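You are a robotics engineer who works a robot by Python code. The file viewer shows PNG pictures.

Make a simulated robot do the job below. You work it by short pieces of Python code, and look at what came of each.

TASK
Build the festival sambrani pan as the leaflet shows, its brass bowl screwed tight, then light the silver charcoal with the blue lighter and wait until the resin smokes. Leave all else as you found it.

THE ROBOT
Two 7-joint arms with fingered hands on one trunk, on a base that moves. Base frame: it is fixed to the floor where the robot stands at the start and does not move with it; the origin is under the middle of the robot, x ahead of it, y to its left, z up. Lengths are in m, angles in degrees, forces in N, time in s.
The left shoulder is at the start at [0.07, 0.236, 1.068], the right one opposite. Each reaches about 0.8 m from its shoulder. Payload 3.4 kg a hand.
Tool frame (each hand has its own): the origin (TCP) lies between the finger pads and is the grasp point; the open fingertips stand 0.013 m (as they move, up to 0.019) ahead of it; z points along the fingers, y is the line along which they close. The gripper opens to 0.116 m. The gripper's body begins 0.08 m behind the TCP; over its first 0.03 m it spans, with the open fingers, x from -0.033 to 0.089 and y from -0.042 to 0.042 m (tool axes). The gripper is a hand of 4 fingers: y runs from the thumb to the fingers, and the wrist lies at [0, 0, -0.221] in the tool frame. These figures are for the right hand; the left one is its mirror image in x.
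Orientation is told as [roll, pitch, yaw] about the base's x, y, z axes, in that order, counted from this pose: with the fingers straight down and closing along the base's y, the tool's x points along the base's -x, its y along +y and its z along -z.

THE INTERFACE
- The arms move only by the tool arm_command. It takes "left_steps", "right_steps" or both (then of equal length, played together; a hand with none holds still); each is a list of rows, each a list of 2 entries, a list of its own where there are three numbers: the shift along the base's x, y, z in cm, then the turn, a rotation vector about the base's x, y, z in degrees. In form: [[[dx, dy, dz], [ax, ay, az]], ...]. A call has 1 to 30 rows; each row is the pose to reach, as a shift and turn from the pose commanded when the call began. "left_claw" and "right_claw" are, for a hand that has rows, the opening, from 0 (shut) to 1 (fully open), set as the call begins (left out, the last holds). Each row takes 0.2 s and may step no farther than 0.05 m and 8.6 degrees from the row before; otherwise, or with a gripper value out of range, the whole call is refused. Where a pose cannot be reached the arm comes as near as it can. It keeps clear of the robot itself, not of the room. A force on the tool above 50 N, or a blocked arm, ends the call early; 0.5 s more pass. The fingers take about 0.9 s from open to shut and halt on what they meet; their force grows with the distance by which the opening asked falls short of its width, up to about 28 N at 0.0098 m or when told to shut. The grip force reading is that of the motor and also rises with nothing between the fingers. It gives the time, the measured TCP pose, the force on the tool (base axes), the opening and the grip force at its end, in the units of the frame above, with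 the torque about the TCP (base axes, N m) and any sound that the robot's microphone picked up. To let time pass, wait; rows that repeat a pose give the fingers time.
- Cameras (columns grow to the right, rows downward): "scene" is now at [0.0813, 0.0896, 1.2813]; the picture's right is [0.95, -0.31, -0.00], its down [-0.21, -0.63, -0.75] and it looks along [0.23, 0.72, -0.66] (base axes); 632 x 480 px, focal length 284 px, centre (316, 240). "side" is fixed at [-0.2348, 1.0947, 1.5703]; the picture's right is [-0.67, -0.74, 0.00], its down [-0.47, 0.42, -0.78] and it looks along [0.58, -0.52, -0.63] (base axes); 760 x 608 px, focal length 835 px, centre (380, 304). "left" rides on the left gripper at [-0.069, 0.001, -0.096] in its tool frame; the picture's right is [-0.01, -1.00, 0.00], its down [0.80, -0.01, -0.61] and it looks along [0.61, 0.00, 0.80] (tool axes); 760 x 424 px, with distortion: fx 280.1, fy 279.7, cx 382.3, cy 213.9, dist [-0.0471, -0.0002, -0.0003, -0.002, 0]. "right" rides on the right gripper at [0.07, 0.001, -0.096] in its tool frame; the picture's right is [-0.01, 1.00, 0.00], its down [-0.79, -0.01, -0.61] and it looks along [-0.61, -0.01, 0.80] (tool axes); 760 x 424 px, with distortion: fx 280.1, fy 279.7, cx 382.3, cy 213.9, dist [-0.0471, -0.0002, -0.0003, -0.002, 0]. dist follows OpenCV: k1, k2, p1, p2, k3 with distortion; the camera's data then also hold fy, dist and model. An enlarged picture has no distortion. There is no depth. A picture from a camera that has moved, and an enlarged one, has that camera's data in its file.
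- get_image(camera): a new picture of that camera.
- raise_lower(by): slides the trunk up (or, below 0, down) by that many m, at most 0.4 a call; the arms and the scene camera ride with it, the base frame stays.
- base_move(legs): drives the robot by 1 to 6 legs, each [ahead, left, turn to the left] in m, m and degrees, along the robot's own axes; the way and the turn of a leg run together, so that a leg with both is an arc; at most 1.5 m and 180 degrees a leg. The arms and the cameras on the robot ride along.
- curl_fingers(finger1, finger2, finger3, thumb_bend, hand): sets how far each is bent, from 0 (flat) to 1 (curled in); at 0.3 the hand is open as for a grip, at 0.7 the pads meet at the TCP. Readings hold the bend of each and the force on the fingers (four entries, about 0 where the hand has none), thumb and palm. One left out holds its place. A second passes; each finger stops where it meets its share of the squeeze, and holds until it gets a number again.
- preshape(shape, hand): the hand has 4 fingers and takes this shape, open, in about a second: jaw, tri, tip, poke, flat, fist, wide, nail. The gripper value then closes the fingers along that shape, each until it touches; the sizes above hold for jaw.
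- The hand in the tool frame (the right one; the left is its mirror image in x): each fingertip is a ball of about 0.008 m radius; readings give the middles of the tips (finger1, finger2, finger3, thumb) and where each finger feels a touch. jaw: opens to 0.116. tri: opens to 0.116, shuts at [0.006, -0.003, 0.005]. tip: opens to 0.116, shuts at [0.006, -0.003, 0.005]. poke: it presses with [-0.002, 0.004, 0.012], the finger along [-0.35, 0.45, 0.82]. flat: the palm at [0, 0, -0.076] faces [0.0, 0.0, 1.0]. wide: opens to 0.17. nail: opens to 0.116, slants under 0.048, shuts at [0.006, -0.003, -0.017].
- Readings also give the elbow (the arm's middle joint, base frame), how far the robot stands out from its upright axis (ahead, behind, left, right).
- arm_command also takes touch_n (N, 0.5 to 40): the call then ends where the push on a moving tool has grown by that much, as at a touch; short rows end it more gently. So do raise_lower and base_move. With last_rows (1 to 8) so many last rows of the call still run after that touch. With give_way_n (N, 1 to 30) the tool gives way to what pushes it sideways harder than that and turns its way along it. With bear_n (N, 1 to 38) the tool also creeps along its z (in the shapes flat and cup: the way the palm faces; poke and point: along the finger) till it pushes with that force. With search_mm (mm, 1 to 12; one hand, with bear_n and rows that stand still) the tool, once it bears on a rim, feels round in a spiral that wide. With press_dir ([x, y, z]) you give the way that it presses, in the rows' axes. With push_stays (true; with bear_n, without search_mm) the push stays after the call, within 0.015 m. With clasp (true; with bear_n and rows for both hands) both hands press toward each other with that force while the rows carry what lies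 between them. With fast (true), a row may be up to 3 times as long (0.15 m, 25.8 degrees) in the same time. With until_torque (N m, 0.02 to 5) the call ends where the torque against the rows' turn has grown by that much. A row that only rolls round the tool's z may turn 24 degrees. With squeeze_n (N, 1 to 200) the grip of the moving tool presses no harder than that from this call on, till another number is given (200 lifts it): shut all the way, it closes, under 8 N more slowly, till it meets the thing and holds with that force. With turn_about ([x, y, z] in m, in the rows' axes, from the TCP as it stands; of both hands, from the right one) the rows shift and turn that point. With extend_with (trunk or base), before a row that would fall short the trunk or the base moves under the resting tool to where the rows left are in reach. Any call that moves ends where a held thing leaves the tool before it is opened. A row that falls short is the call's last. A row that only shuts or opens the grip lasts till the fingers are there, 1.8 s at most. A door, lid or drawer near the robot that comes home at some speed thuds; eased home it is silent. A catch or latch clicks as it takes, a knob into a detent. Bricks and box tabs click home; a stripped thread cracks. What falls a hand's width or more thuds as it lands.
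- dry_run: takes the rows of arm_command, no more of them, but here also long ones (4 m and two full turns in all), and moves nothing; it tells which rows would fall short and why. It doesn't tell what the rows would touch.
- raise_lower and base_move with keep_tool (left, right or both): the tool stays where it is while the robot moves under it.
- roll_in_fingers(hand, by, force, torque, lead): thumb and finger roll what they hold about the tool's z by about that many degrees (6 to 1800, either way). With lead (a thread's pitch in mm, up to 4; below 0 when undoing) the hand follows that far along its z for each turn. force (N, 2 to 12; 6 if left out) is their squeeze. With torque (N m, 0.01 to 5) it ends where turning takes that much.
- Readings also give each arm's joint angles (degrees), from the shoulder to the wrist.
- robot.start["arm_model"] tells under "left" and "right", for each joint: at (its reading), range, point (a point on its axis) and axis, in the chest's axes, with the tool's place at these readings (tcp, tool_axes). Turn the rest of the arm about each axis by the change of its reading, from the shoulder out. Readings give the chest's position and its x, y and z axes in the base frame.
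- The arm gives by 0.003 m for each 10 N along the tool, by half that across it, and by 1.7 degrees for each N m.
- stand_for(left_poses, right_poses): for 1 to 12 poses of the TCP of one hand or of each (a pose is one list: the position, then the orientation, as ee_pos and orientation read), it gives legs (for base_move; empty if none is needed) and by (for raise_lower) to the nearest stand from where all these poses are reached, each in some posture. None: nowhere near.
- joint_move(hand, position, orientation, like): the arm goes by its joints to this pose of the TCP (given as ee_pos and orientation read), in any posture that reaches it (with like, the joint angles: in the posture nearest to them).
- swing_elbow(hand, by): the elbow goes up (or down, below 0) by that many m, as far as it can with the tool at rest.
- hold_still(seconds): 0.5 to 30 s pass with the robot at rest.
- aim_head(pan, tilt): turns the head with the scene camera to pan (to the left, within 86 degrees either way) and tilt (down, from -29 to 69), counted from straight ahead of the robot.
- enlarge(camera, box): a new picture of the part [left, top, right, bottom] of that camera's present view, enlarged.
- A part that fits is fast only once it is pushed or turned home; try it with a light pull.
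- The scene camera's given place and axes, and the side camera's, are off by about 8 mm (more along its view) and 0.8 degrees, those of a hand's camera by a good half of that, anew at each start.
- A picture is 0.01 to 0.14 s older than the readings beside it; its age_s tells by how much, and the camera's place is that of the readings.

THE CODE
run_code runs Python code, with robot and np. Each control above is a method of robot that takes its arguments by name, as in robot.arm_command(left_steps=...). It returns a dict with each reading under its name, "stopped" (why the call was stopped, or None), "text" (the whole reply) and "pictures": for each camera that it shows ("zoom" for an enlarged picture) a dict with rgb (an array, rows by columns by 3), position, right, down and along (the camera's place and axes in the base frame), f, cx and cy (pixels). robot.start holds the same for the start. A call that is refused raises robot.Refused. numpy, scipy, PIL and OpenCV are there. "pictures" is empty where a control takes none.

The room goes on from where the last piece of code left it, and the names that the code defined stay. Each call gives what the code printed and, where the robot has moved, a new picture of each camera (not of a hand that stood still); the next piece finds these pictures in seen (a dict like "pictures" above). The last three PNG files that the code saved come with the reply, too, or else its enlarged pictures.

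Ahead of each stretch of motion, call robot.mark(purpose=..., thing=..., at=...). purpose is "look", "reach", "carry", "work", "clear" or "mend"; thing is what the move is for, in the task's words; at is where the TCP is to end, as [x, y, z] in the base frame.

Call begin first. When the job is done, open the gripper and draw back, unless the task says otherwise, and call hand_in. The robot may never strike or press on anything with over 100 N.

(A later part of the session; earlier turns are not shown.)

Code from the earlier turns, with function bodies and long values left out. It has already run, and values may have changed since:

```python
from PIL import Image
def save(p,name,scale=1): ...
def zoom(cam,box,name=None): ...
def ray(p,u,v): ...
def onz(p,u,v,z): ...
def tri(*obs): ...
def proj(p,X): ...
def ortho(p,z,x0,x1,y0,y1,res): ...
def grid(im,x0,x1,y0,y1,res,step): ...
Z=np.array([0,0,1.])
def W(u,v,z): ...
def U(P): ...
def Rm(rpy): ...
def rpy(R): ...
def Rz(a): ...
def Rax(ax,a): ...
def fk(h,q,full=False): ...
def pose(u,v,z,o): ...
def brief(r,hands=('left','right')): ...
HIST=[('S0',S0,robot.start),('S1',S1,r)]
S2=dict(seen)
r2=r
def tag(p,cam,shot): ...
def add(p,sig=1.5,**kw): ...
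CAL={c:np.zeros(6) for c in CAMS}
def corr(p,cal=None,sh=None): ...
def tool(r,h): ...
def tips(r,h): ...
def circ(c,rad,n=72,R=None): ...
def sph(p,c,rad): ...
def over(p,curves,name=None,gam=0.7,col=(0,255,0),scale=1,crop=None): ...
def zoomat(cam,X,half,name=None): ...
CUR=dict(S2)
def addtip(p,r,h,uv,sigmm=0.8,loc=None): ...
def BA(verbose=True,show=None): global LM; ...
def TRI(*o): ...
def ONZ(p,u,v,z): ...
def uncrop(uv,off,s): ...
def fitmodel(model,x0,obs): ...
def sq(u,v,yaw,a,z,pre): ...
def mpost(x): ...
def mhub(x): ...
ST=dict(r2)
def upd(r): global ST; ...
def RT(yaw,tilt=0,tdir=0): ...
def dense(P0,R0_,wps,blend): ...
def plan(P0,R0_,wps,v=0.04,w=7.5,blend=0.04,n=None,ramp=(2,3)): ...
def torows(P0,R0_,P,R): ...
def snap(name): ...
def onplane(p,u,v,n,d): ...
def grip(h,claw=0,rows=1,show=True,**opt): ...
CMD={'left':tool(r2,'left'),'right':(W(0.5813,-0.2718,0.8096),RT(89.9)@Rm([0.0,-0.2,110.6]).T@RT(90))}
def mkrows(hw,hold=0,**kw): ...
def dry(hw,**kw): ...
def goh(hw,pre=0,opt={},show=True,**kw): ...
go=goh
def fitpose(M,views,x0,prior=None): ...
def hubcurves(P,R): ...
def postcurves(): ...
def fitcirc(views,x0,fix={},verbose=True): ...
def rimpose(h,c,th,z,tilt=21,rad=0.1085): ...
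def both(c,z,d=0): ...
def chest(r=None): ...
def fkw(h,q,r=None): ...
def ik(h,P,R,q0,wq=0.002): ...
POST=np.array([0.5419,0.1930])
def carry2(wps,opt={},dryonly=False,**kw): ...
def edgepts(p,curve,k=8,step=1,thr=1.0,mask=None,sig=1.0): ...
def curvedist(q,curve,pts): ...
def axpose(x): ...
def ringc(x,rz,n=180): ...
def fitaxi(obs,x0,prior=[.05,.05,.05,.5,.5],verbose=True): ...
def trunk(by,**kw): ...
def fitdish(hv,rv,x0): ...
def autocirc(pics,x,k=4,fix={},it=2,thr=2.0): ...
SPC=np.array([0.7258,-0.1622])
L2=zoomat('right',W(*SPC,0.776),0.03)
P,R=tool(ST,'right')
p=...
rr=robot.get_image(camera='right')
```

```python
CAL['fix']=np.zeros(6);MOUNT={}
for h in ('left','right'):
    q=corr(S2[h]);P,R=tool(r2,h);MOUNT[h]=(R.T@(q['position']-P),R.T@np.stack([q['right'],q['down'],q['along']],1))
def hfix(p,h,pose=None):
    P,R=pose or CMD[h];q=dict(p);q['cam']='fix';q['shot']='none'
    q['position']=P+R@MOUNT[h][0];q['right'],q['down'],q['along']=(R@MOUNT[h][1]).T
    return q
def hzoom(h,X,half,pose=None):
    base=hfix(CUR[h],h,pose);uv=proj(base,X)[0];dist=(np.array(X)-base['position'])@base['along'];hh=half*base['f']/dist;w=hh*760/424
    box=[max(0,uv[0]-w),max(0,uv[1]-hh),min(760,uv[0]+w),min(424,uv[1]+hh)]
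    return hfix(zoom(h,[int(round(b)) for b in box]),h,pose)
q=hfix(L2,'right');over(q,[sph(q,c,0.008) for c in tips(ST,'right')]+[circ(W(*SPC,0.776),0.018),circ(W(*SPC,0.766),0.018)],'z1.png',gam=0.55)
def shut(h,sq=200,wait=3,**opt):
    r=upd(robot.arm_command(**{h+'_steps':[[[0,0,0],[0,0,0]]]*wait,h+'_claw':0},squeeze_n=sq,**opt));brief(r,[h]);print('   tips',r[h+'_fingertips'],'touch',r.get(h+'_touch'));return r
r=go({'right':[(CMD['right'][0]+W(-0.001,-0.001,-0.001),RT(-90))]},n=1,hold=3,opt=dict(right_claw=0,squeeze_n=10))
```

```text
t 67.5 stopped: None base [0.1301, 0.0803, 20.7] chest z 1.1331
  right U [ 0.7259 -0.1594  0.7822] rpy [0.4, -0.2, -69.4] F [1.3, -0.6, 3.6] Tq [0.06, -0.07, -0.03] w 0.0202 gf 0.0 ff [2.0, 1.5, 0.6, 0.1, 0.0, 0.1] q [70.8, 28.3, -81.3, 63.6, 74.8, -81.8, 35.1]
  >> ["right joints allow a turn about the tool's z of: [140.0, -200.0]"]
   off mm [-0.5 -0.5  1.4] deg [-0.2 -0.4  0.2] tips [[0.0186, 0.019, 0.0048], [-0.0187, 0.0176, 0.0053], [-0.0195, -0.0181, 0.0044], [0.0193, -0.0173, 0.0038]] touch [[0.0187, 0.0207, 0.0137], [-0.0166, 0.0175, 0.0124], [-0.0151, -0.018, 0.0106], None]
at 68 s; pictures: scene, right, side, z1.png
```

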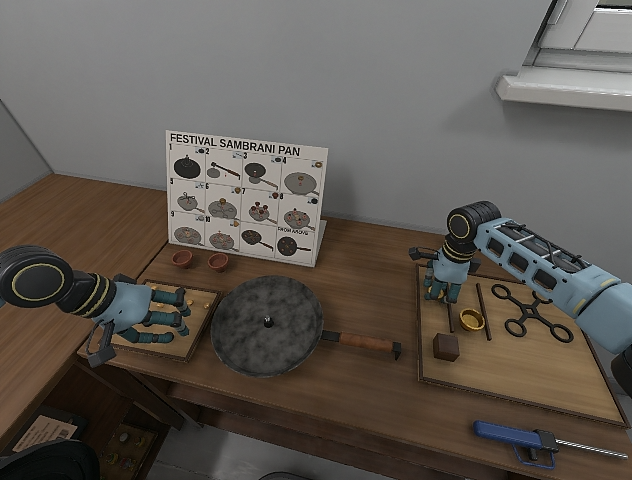

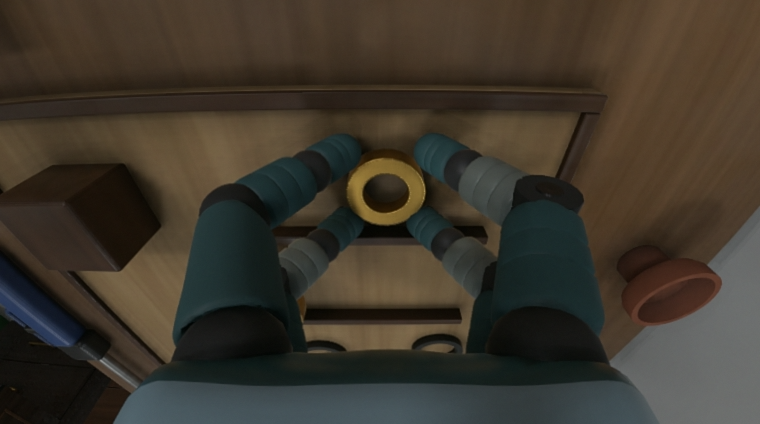

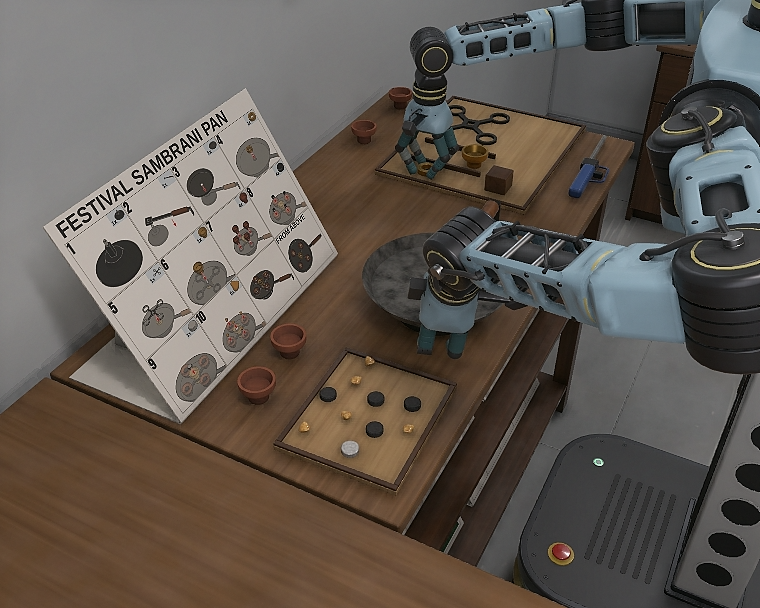

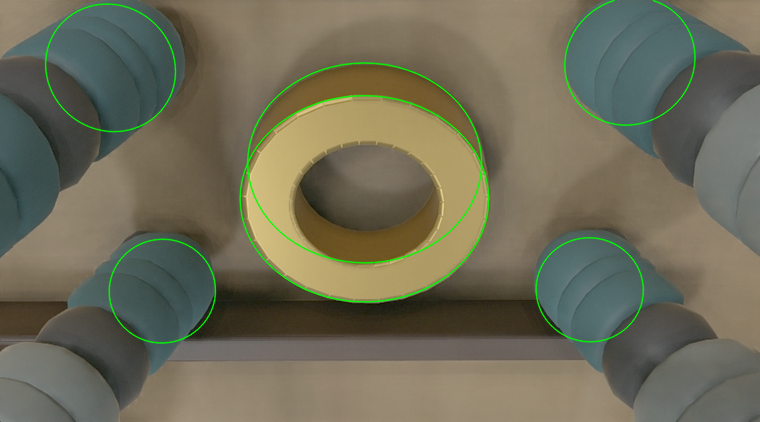

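```python
snap('S24')
robot.mark(purpose='carry',thing='brass spacer ring',at=W(*POST,0.822).tolist())
r=go({'right':[(CMD['right'][0]+0.03*Z,None)]},pre=4,v=0.01)
```

```text
t 69.9 stopped: None base [0.1301, 0.0803, 20.7] chest z 1.1331
  right U [ 0.7256 -0.1599  0.8095] rpy [0.1, -0.2, -69.4] F [0.9, 0.3, -0.5] Tq [0.01, -0.02, -0.01] w 0.0117 gf 10.4 ff [8.8, 9.5, 8.8, 0.1, 9.2, 0.1] q [72.9, 29.6, -79.9, 66.3, 75.6, -85.3, 36.0]
  >> ["right joints allow a turn about the tool's z of: [140.0, -200.0]"]
   off mm [-0.8 -1.  -1.3] deg [-0.2 -0.1  0.2] tips [[0.0191, 0.0129, 0.0043], [-0.019, 0.0128, 0.004], [-0.0194, -0.0135, 0.0041], [0.0192, -0.0125, 0.0046]] touch [[0.0141, 0.0092, 0.0038], [-0.015, 0.0091, 0.0044], [-0.0136, -0.0091, 0.0037], [0.0153, -0.008, 0.0038]]
at 70 s; pictures: scene, right, side
```

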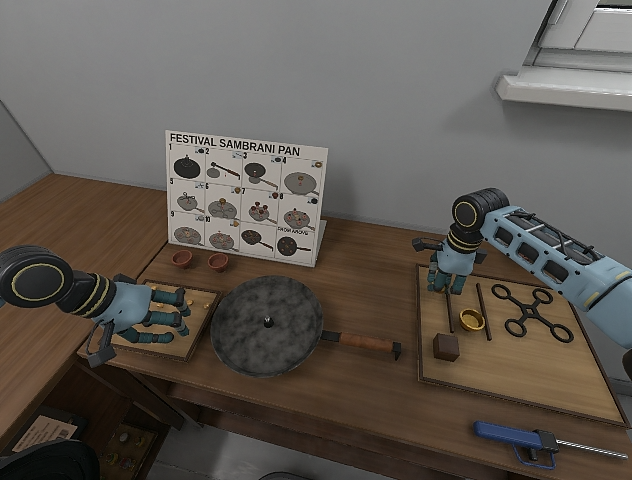

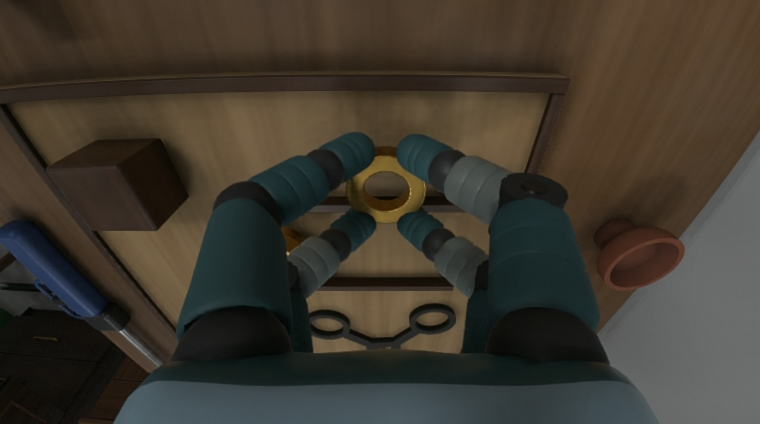

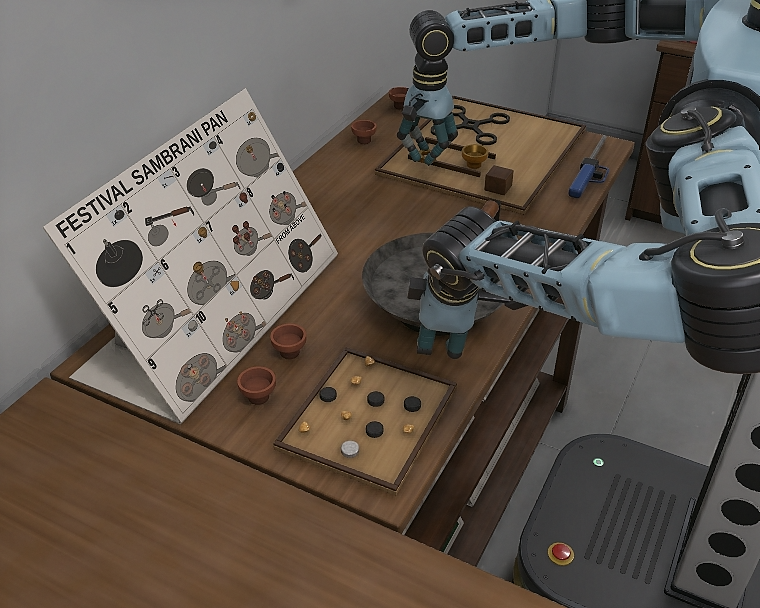

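```python
snap('S25')
hw={'right':[(W(0.70,-0.11,0.875),RT(-95)),(W(*POST,0.88),RT(-120)),(W(*POST,0.857),RT(-120))]}
dry({'right':hw['right']+[(W(*POST,0.82),None)]})
r=go(hw,blend=0.05,ramp=(2,4))
```

```text
15 rows: ['every row is in reach'] []
t 73.3 stopped: None base [0.1301, 0.0802, 20.7] chest z 1.1316
  right U [0.5397 0.1918 0.8554] rpy [0.1, -0.2, -99.4] F [0.4, -1.1, 0.0] Tq [-0.04, 0.01, 0.0] w 0.0117 gf 9.6 ff [9.5, 10.4, 9.2, 0.0, 10.3, 0.0] q [74.1, -15.5, -83.0, 67.4, 71.4, -94.4, 111.3]
  >> ["right joints allow a turn about the tool's z of: [60.0, -280.0]"]
   off mm [-2.2 -1.2 -1.6] deg [-0.2  0.   0.2] tips [[0.0191, 0.0129, 0.0043], [-0.019, 0.0128, 0.004], [-0.0191, -0.012, 0.0041], [0.0192, -0.0125, 0.0046]] touch [[0.0147, 0.0094, 0.004], [-0.0152, 0.0093, 0.0037], [-0.0147, -0.009, 0.0043], [0.0152, -0.0075, 0.0033]]
at 73 s; pictures: scene, right, side
```

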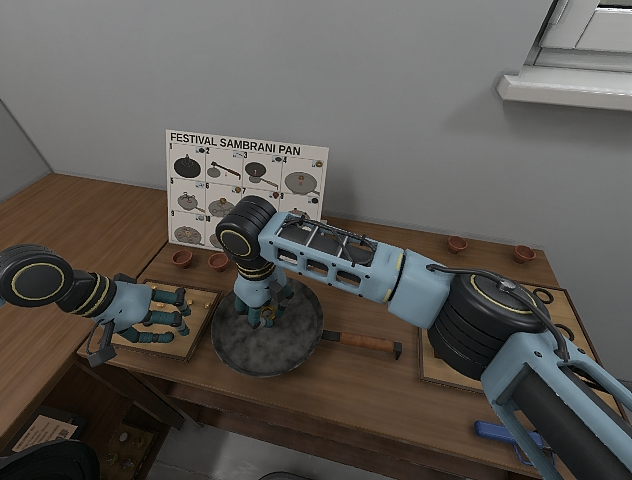

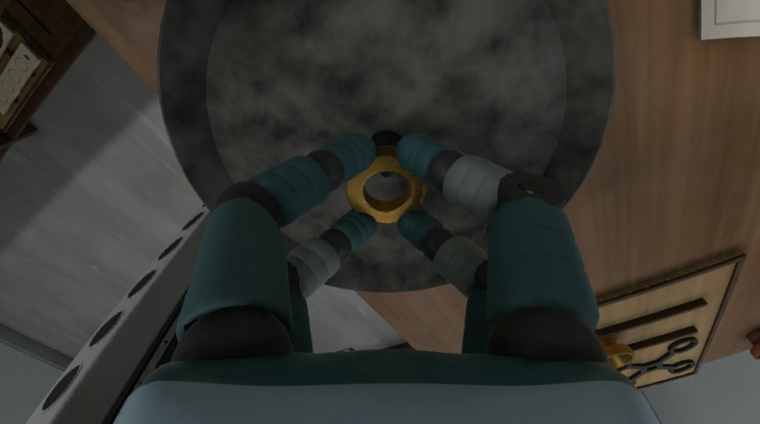

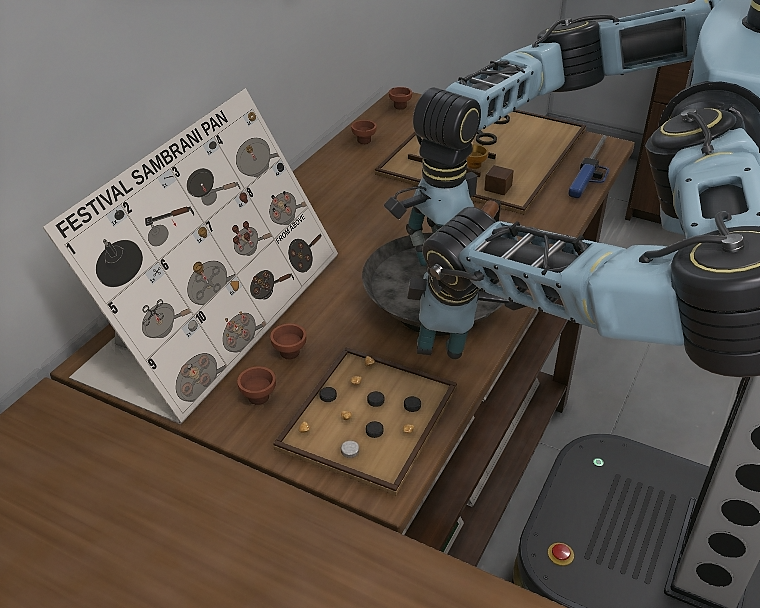

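```python
snap('S26')
CUR['left']=tag(dict(robot.get_image(camera='left')['pictures']['left']),'left','S26left')
M1=zoomat('left',W(*POST,0.838),0.03);M2=hzoom('right',W(*POST,0.84),0.028);M3=zoomat('scene',W(*POST,0.84),0.035)
cc=[circ(W(*POST,0.8545),0.018),circ(W(*POST,0.8545),0.011),circ(W(*POST,0.8355),0.003),circ(W(*POST,0.807),0.0104)]
Image.fromarray(np.vstack([over(p,cc,gam=0.5) for p in (M1,M2)])).save('z1.png');over(M3,cc,'z2.png',gam=0.5)
```

```text
at 73 s; pictures: z1.png, z2.png
```

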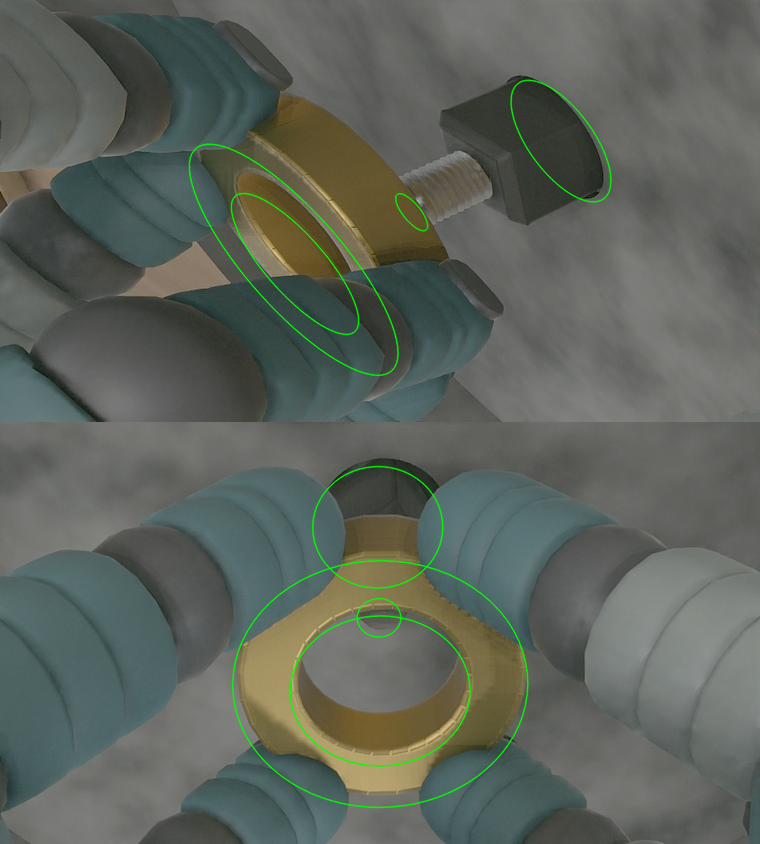

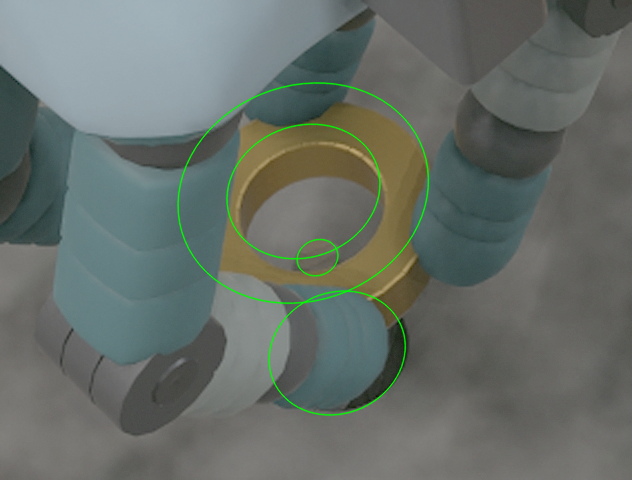

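```python
def sh(pts,d): return [(a-d[0],b-d[1]) for a,b in pts]
x=fitcirc([(M1,sh([(236,184),(246,172),(350,272)],(-7,-4))),(M2,sh([(297,251),(472,250),(384,182),(384,333)],(5,-8))),(M3,sh([(237,220),(385,200),(318,144)],(2,0)))],[*POST,0.852,0.011])
print('ring minus post mm',(x[:2]-POST)*1e3)
x2=fitcirc([(M2,[(297,251),(472,250),(384,182),(384,333)])],[*POST,0.852,0.011],fix=dict(r=x[3]))
```

```text
circle [0.5411 0.1919 0.8517 0.0109] sd [0.19 0.15 0.25 0.13] rms 1.49
ring minus post mm [-0.7978 -1.1332]
circle [0.5426 0.1931 0.8527 0.0109] sd [0.39 0.67 1.2 ] rms 0.58
at 73 s; pictures: none, as the robot has not moved
```

```python
P0=CMD['right'][0];d=W(0.0008,0.001,0)
r=go({'right':[(P0+d-0.008*Z,None),(P0+d-0.036*Z,None)]},v=0.005,blend=0.003,opt=dict(touch_n=4))
```

```text
t 76.3 stopped: stopped in row 10 (right hand): the force on the tool changed by as much as was asked; the commanded pose now lies on the row's line, as far along as the tool got base [0.1301, 0.0803, 20.7] chest z 1.1316
  right U [0.5425 0.1935 0.8226] rpy [0.1, -0.3, -99.4] F [0.3, -0.5, -0.4] Tq [-0.01, 0.0, 0.0] w 0.0126 gf 10.2 ff [9.0, 12.5, 10.4, 0.0, 13.1, 0.0] q [70.8, -16.1, -85.4, 64.7, 69.0, -91.0, 109.9]
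  >> ["right joints allow a turn about the tool's z of: [60.0, -280.0]", "stopped in row 10 (right hand): the force on the tool changed by as much as was asked; the commanded pose now lies on the row's line, as far along as the tool got"]
   off mm [-0.2 -0.5  1.6] deg [-0.3  0.1  0.2] tips [[0.0191, 0.0129, 0.0043], [-0.019, 0.0128, 0.004], [-0.0191, -0.012, 0.0041], [0.0192, -0.0125, 0.0046]] touch [[0.015, 0.0091, 0.0033], [-0.0156, 0.0089, 0.0045], [-0.0155, -0.0089, 0.0044], [0.0153, -0.0083, 0.0033]]
at 76 s; pictures: scene, right, side
```

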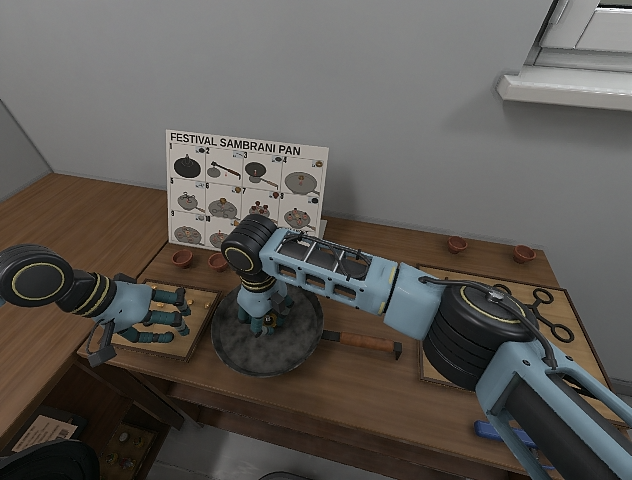

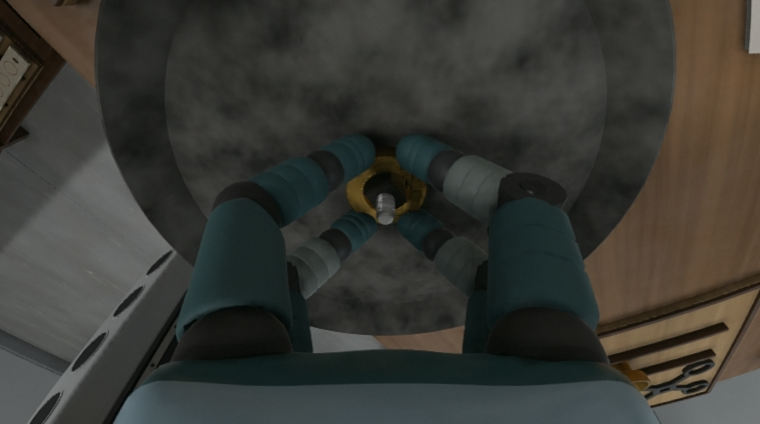

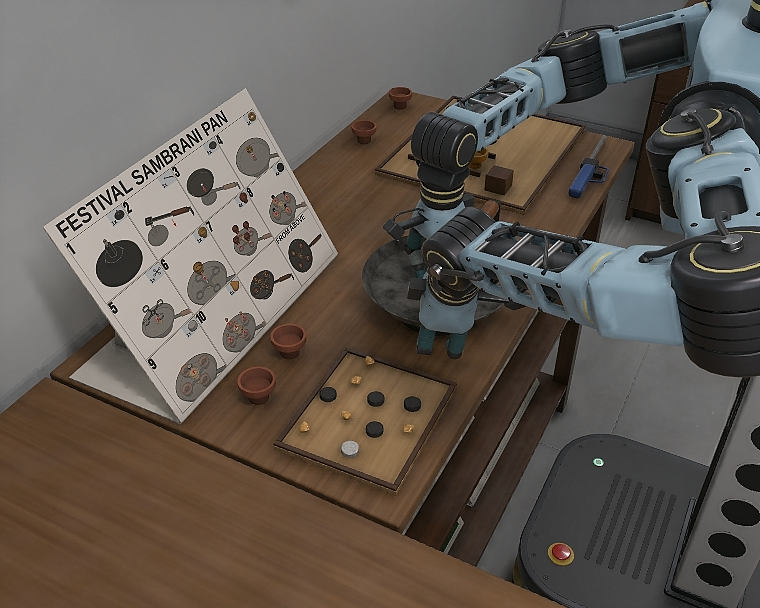

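```python
snap('S27')
CMD['right']=(W(POST[0]+0.0008,POST[1]+0.001,0.8226),RT(-120))
SDC=np.array([0.7238,-0.3721]);ys=-129.8
hw={'right':[(W(*POST,0.885),None),(W(0.70,-0.3,0.87),RT(ys+2)),(W(*SDC,0.83),RT(ys))]}
dry({'right':hw['right']+[(W(*SDC,0.755),None)]})
robot.mark(purpose='reach',thing='four-ring spider',at=W(*SDC,0.765).tolist())
r=go(hw,pre=1,opt=dict(right_claw=0.28),blend=0.03,v=0.045)
r=upd(robot.preshape(shape='nail',hand='right'));brief(r,['right']);print(r['right_fingertips'],r['right_bend'])
```

```text
21 rows: ['every row is in reach'] []
t 81.7 stopped: None base [0.1301, 0.0802, 20.7] chest z 1.1315
  right U [ 0.7247 -0.372   0.8287] rpy [0.3, -0.2, -109.1] F [-0.6, -0.9, -1.0] Tq [0.01, -0.01, 0.03] w 0.0351 gf 0.1 ff [0.1, 0.0, 0.1, 0.0, 0.0, 0.0] q [71.3, 47.6, -71.7, 57.7, 76.8, -86.7, 48.1]
  >> ["right joints allow a turn about the tool's z of: [120.0, -220.0]"]
   off mm [ 0.9  0.1 -1.3] deg [-0.3 -0.1  0.3] tips [[0.0193, 0.0248, 0.0039], [-0.0196, 0.0251, 0.005], [-0.0188, -0.0249, 0.0033], [0.0197, -0.0256, 0.004]] touch None
t 82.6 stopped: None base [0.1301, 0.0803, 20.7] chest z 1.1315
  right U [ 0.7248 -0.3721  0.8291] rpy [0.3, -0.2, -109.1] F [0.0, 0.0, -0.3] Tq [0.01, -0.05, -0.03] w 0.1158 gf 0.0 ff [0.0, 0.1, 0.0, 0.1, 0.1, 0.0] q [71.4, 47.6, -71.7, 57.7, 76.8, -86.8, 48.1]
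[[0.0191, 0.0648, 0.0054], [-0.0192, 0.0655, 0.0055], [-0.0194, -0.0647, 0.0055], [0.0192, -0.0645, 0.0041]] [0.31, 0.31, 0.31, 0.3]
at 83 s; pictures: scene, right, side
```

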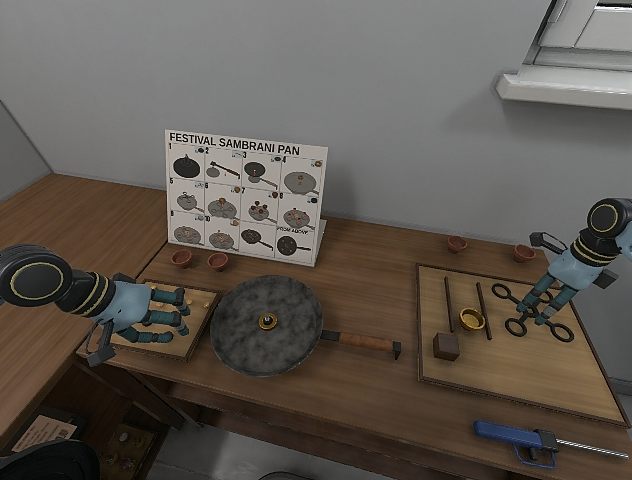

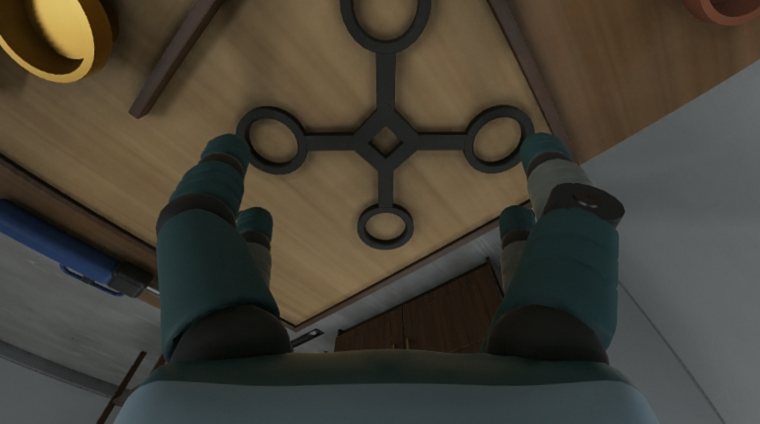

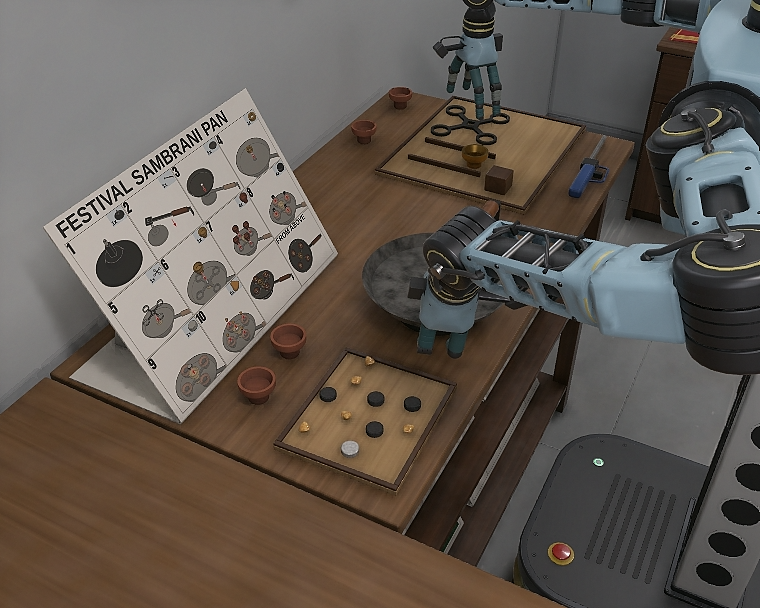

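```python
snap('S28')
N1=hzoom('right',W(*SDC,0.772),0.05)
def spider(x,z,R=None):
    out=[];c,s=np.cos(x[2]),np.sin(x[2])
    for k in range(4):
        a=x[2]+np.pi/4+k*np.pi/2;out.append(circ(W(x[0]+0.068*np.cos(a),x[1]+0.068*np.sin(a),z),0.0213))
    m=sq(x[0],x[1],x[2],0.0075,z,'');out.append(np.array([m[k] for k in ('nl','nr','fr','fl','nl')]));return out
over(N1,spider([*SDC,np.radians(5.2)],0.772),'z1.png',gam=0.5)
r=go({'right':[(W(*SDC,0.79),RT(ys))]},opt=dict(right_claw=0.19),v=0.01,hold=1);print(r['right_bend'])
```

```text
t 84.6 stopped: None base [0.1301, 0.0803, 20.7] chest z 1.1315
  right U [ 0.723  -0.3733  0.7897] rpy [0.2, -0.3, -109.2] F [-0.1, -0.1, 0.4] Tq [0.0, 0.02, 0.0] w 0.0214 gf 0.1 ff [0.0, 0.0, 0.1, 0.0, 0.0, 0.1] q [67.7, 45.1, -71.8, 53.4, 75.9, -82.3, 46.4]
  >> ["right joints allow a turn about the tool's z of: [120.0, -220.0]"]
   off mm [-0.8 -1.2 -0.3] deg [-0.4  0.   0.2] tips [[0.0197, 0.0198, -0.0172], [-0.0191, 0.0195, -0.0169], [-0.0189, -0.0205, -0.0176], [0.0183, -0.0185, -0.0173]] touch None
[0.67, 0.67, 0.67, 0.48]
at 85 s; pictures: scene, right, side, z1.png
```

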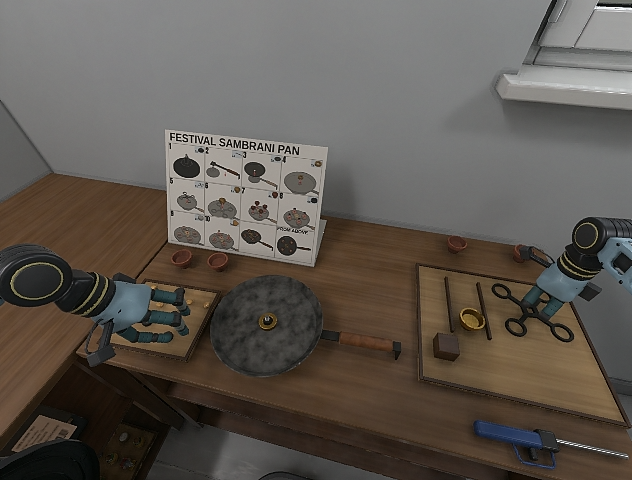

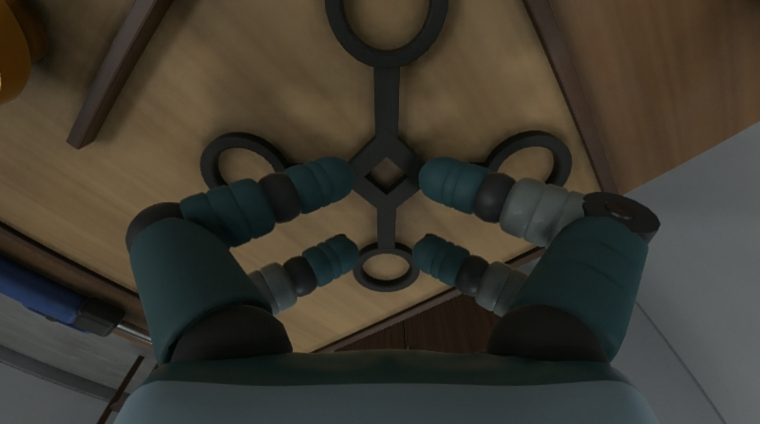

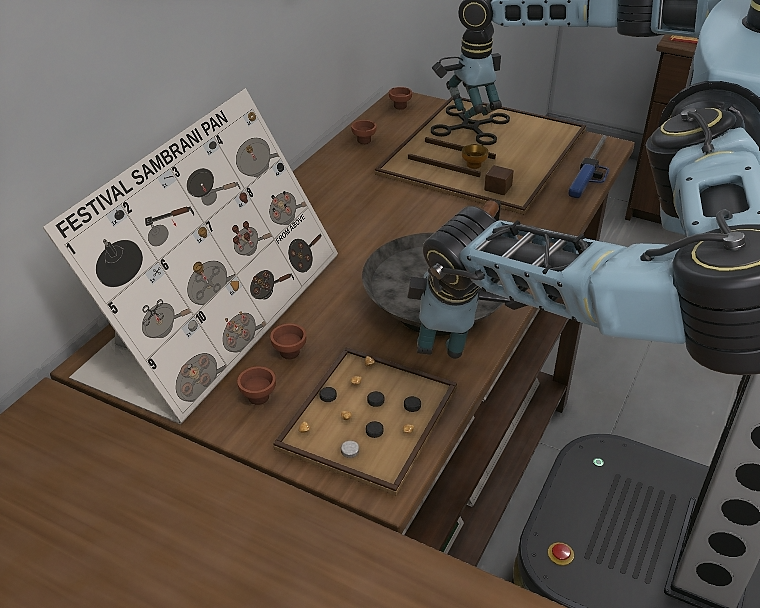

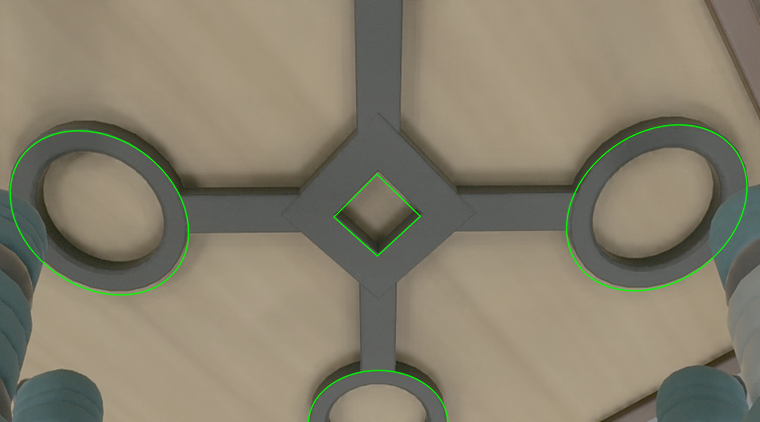

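```python
snap('S29')
r=go({'right':[(W(*SDC,0.757),RT(ys))]},opt=dict(touch_n=3.5),v=0.005)
```

```text
t 87.1 stopped: stopped in row 9 (right hand): the force on the tool changed by as much as was asked; the commanded pose now lies on the row's line, as far along as the tool got base [0.1301, 0.0802, 20.7] chest z 1.1315
  right U [ 0.7242 -0.3734  0.7607] rpy [0.2, -0.2, -109.2] F [0.2, 0.8, 0.3] Tq [0.0, 0.0, -0.01] w 0.0223 gf 0.0 ff [0.1, 0.0, 0.1, 0.0, 0.0, 0.0] q [65.2, 42.7, -71.7, 49.2, 75.3, -79.0, 44.8]
  >> ["right joints allow a turn about the tool's z of: [130.0, -210.0]", "stopped in row 9 (right hand): the force on the tool changed by as much as was asked; the commanded pose now lies on the row's line, as far along as the tool got"]
   off mm [ 0.4 -1.3  3.7] deg [-0.3 -0.   0.2] tips [[0.0197, 0.0198, -0.0172], [-0.0191, 0.0195, -0.0169], [-0.0193, -0.0189, -0.017], [0.0183, -0.0185, -0.0173]] touch None
at 87 s; pictures: scene, right, side
```

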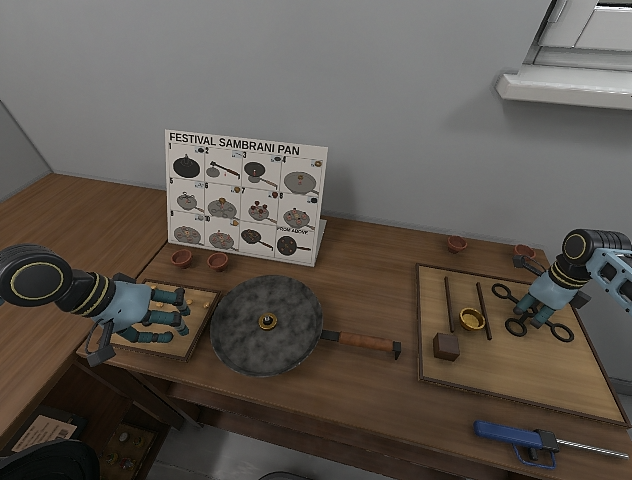

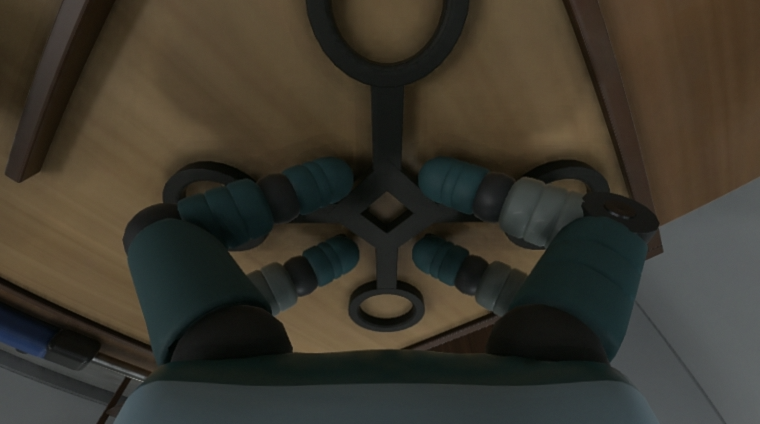

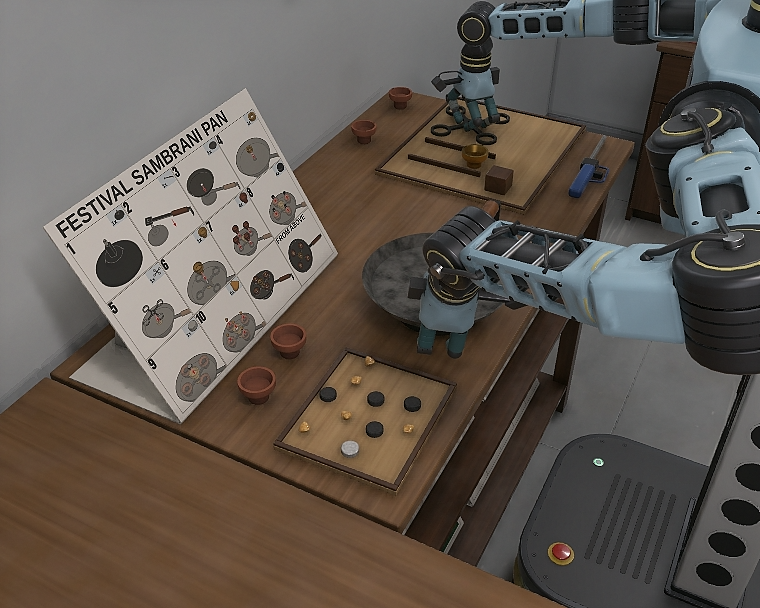

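```python
snap('S30')
CMD['right']=(W(*SDC,0.7607),RT(ys))
r=shut('right',sq=8,wait=4,bear_n=3)
```

```text
t 88.8 stopped: None base [0.1301, 0.0802, 20.7] chest z 1.1316
  right U [ 0.7241 -0.3731  0.7605] rpy [0.2, -0.2, -109.2] F [0.8, -0.4, 3.6] Tq [0.02, -0.01, -0.05] w 0.0108 gf 7.2 ff [6.3, 7.5, 5.4, 0.0, 8.0, 0.0] q [65.2, 42.5, -71.6, 48.9, 75.3, -79.0, 44.6]
  >> ["right joints allow a turn about the tool's z of: [130.0, -210.0]"]
   tips [[0.0192, 0.0142, -0.0175], [-0.0194, 0.0137, -0.0178], [-0.0195, -0.0122, -0.0186], [0.019, -0.0125, -0.0176]] touch [[0.014, 0.0112, -0.0105], [-0.0138, 0.0091, -0.0103], [-0.0138, -0.0086, -0.0107], [0.0142, -0.0094, -0.0109]]
at 89 s; pictures: scene, right, side
```

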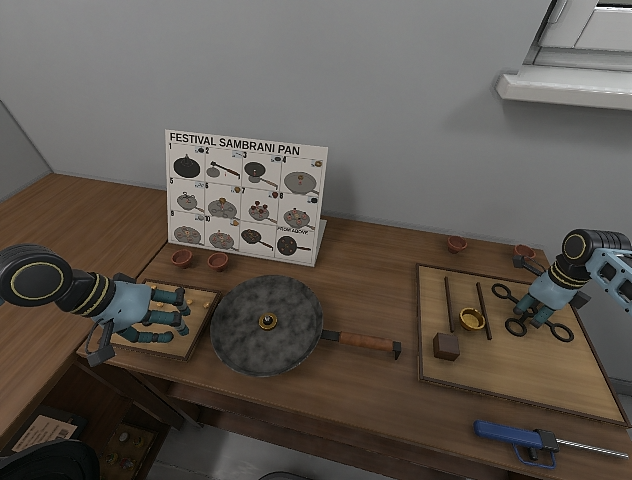

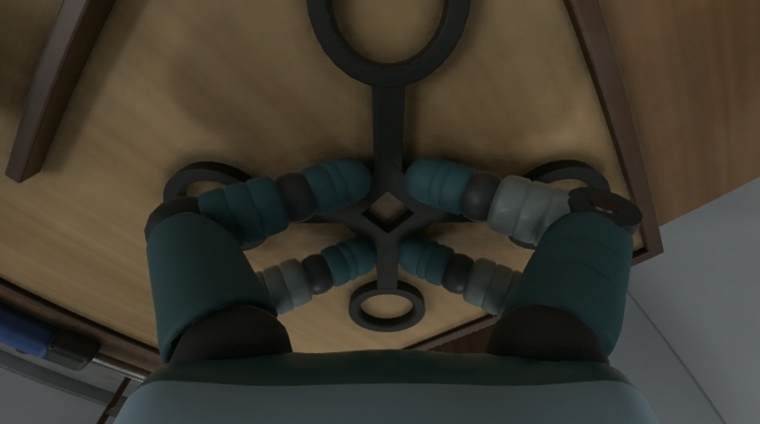

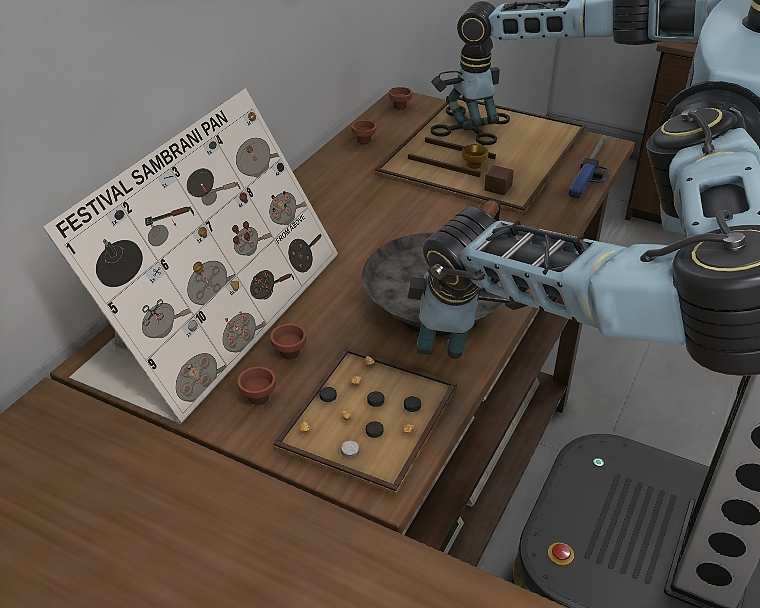

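```python
snap('S31')
CMD['right']=(W(*SDC,0.7598),RT(ys))
robot.mark(purpose='carry',thing='four-ring spider',at=W(*POST,0.81).tolist())
r=go({'right':[(W(*SDC,0.79),None)]},v=0.008,opt=dict(squeeze_n=12))
```

```text
t 90.5 stopped: None base [0.1301, 0.0803, 20.7] chest z 1.1315
  right U [ 0.7219 -0.3722  0.7902] rpy [0.2, -0.3, -109.2] F [0.0, 0.4, -2.2] Tq [0.01, 0.0, -0.03] w 0.01 gf 12.2 ff [11.2, 11.6, 9.6, 0.1, 12.7, 0.0] q [67.1, 45.1, -70.6, 53.8, 75.1, -82.7, 46.7]
  >> ["right joints allow a turn about the tool's z of: [130.0, -220.0]"]
   off mm [-1.9 -0.1  0.2] deg [-0.4  0.   0.2] tips [[0.0194, 0.0143, -0.0168], [-0.0194, 0.0137, -0.0178], [-0.0195, -0.0122, -0.0186], [0.0194, -0.0127, -0.0172]] touch [[0.0137, 0.0113, -0.0099], [-0.014, 0.0105, -0.0099], [-0.0138, -0.0083, -0.0099], [0.0134, -0.0101, -0.0094]]
at 90 s; pictures: scene, right, side
```

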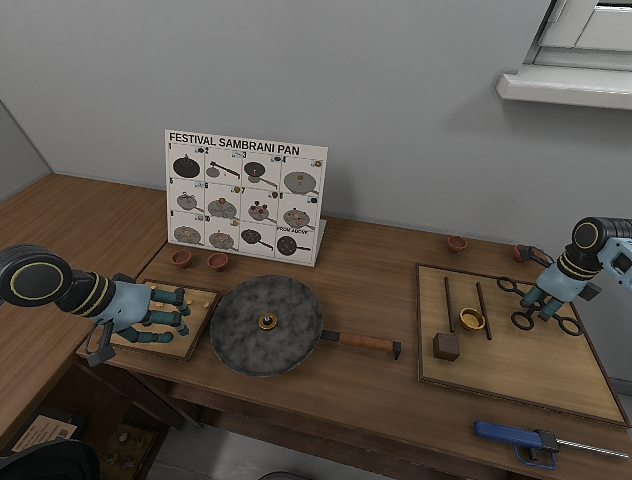

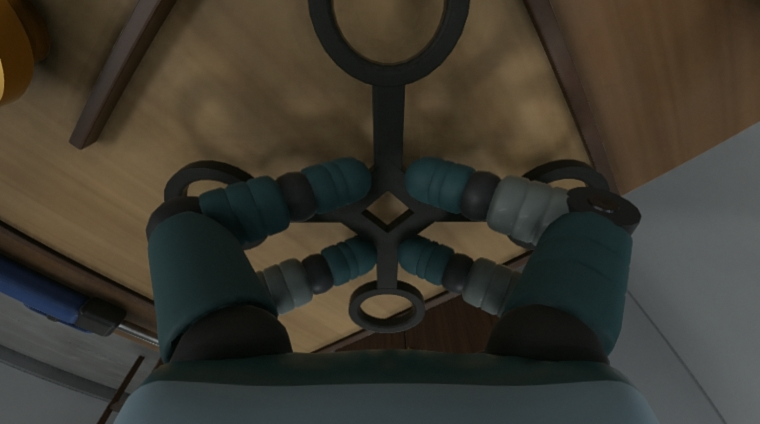

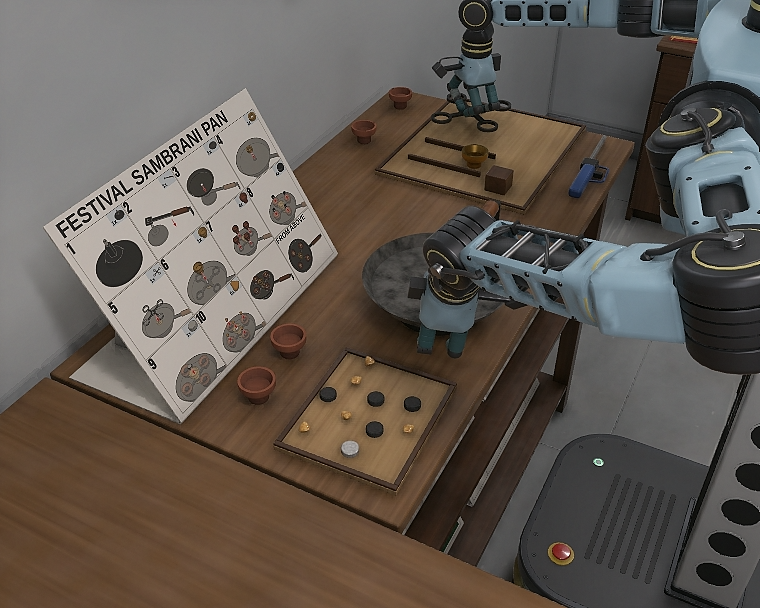

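```python
snap('S32')
yp=ys-5.2+2.6
hw={'right':[(W(0.71,-0.34,0.86),None),(W(*POST,0.862),RT(yp)),(W(*POST,0.836),RT(yp))]}
dry({'right':hw['right']+[(W(*POST,0.81),None)]})
r=go(hw,blend=0.05,v=0.038,ramp=(3,5))
```

```text
20 rows: ['every row is in reach'] []
t 95.7 stopped: None base [0.1301, 0.0803, 20.7] chest z 1.1314
  right U [0.5413 0.1917 0.8361] rpy [0.1, -0.4, -111.9] F [0.6, -0.6, -2.3] Tq [0.03, 0.02, -0.01] w 0.0095 gf 12.1 ff [12.2, 12.3, 9.9, 0.0, 13.8, 0.0] q [69.6, -15.9, -81.5, 66.3, 66.4, -94.7, 122.2]
  >> ["right joints allow a turn about the tool's z of: [50.0, -290.0]"]
   off mm [-0.6 -1.3  0.1] deg [-0.4  0.2  0.1] tips [[0.0194, 0.0143, -0.0168], [-0.0188, 0.0132, -0.0174], [-0.0198, -0.0112, -0.0167], [0.0194, -0.0127, -0.0172]] touch [[0.0136, 0.0108, -0.0088], [-0.0142, 0.0097, -0.0084], [-0.0142, -0.0084, -0.0101], [0.0138, -0.0103, -0.0093]]
at 96 s; pictures: scene, right, side
```

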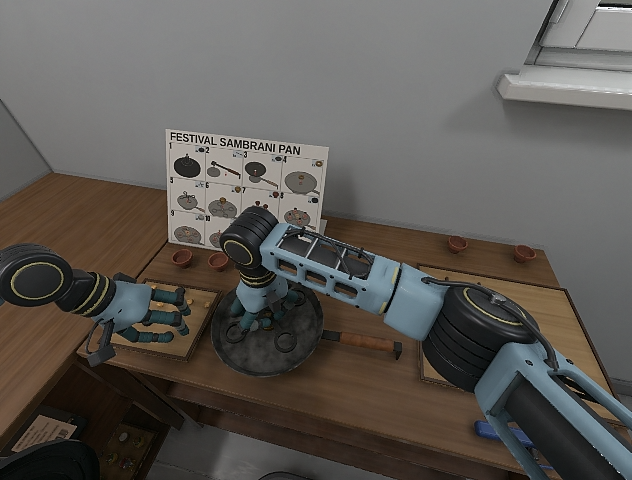

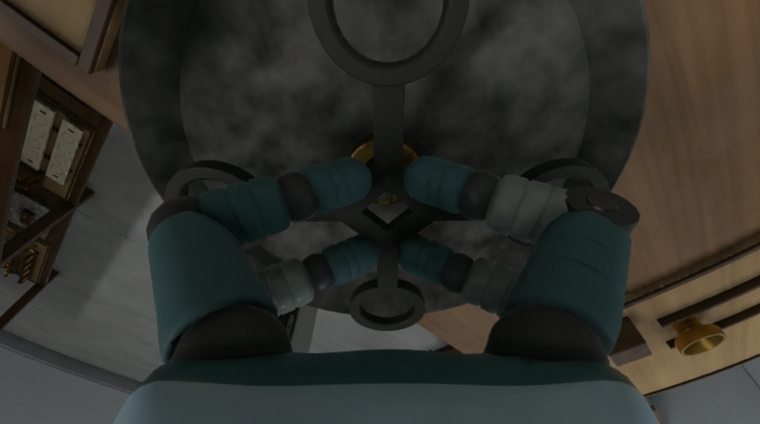

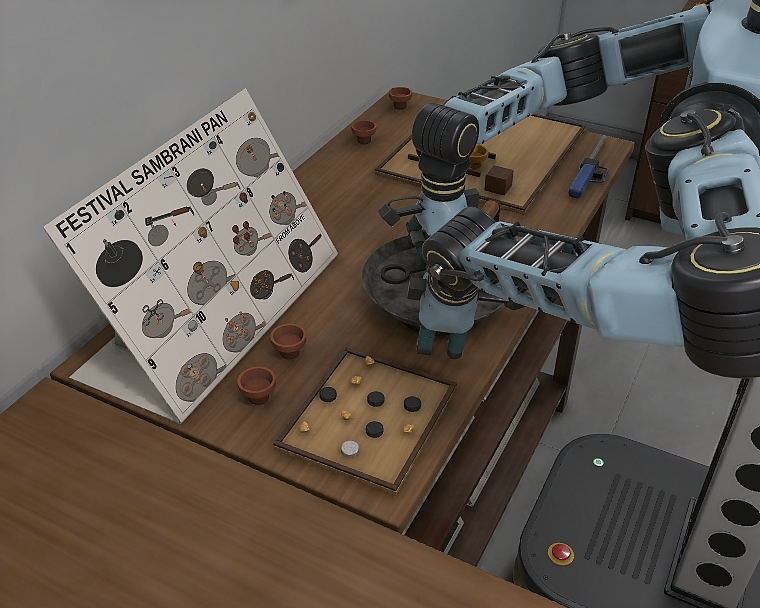

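```python
snap('S33')
CUR['left']=tag(dict(robot.get_image(camera='left')['pictures']['left']),'left','S33left')
M1=zoomat('left',W(*POST,0.835),0.035);M2=hzoom('right',W(*POST,0.838),0.028);M3=zoomat('scene',W(*POST,0.84),0.05)
cc=spider([*POST,np.radians(2.6)],0.8485)+[circ(W(*POST,0.8355),0.003),circ(W(*POST,0.817),0.018),postcurves()[1]]
Image.fromarray(np.vstack([over(p,cc,gam=0.5) for p in (M1,M2)])).save('z1.png');over(M3,cc,'z2.png',gam=0.5)
Image.fromarray(np.vstack([over(p,[],gam=0.5) for p in (M1,M2)])).save('z3.png')
```

```text
at 96 s; pictures: z1.png, z2.png, z3.png
```

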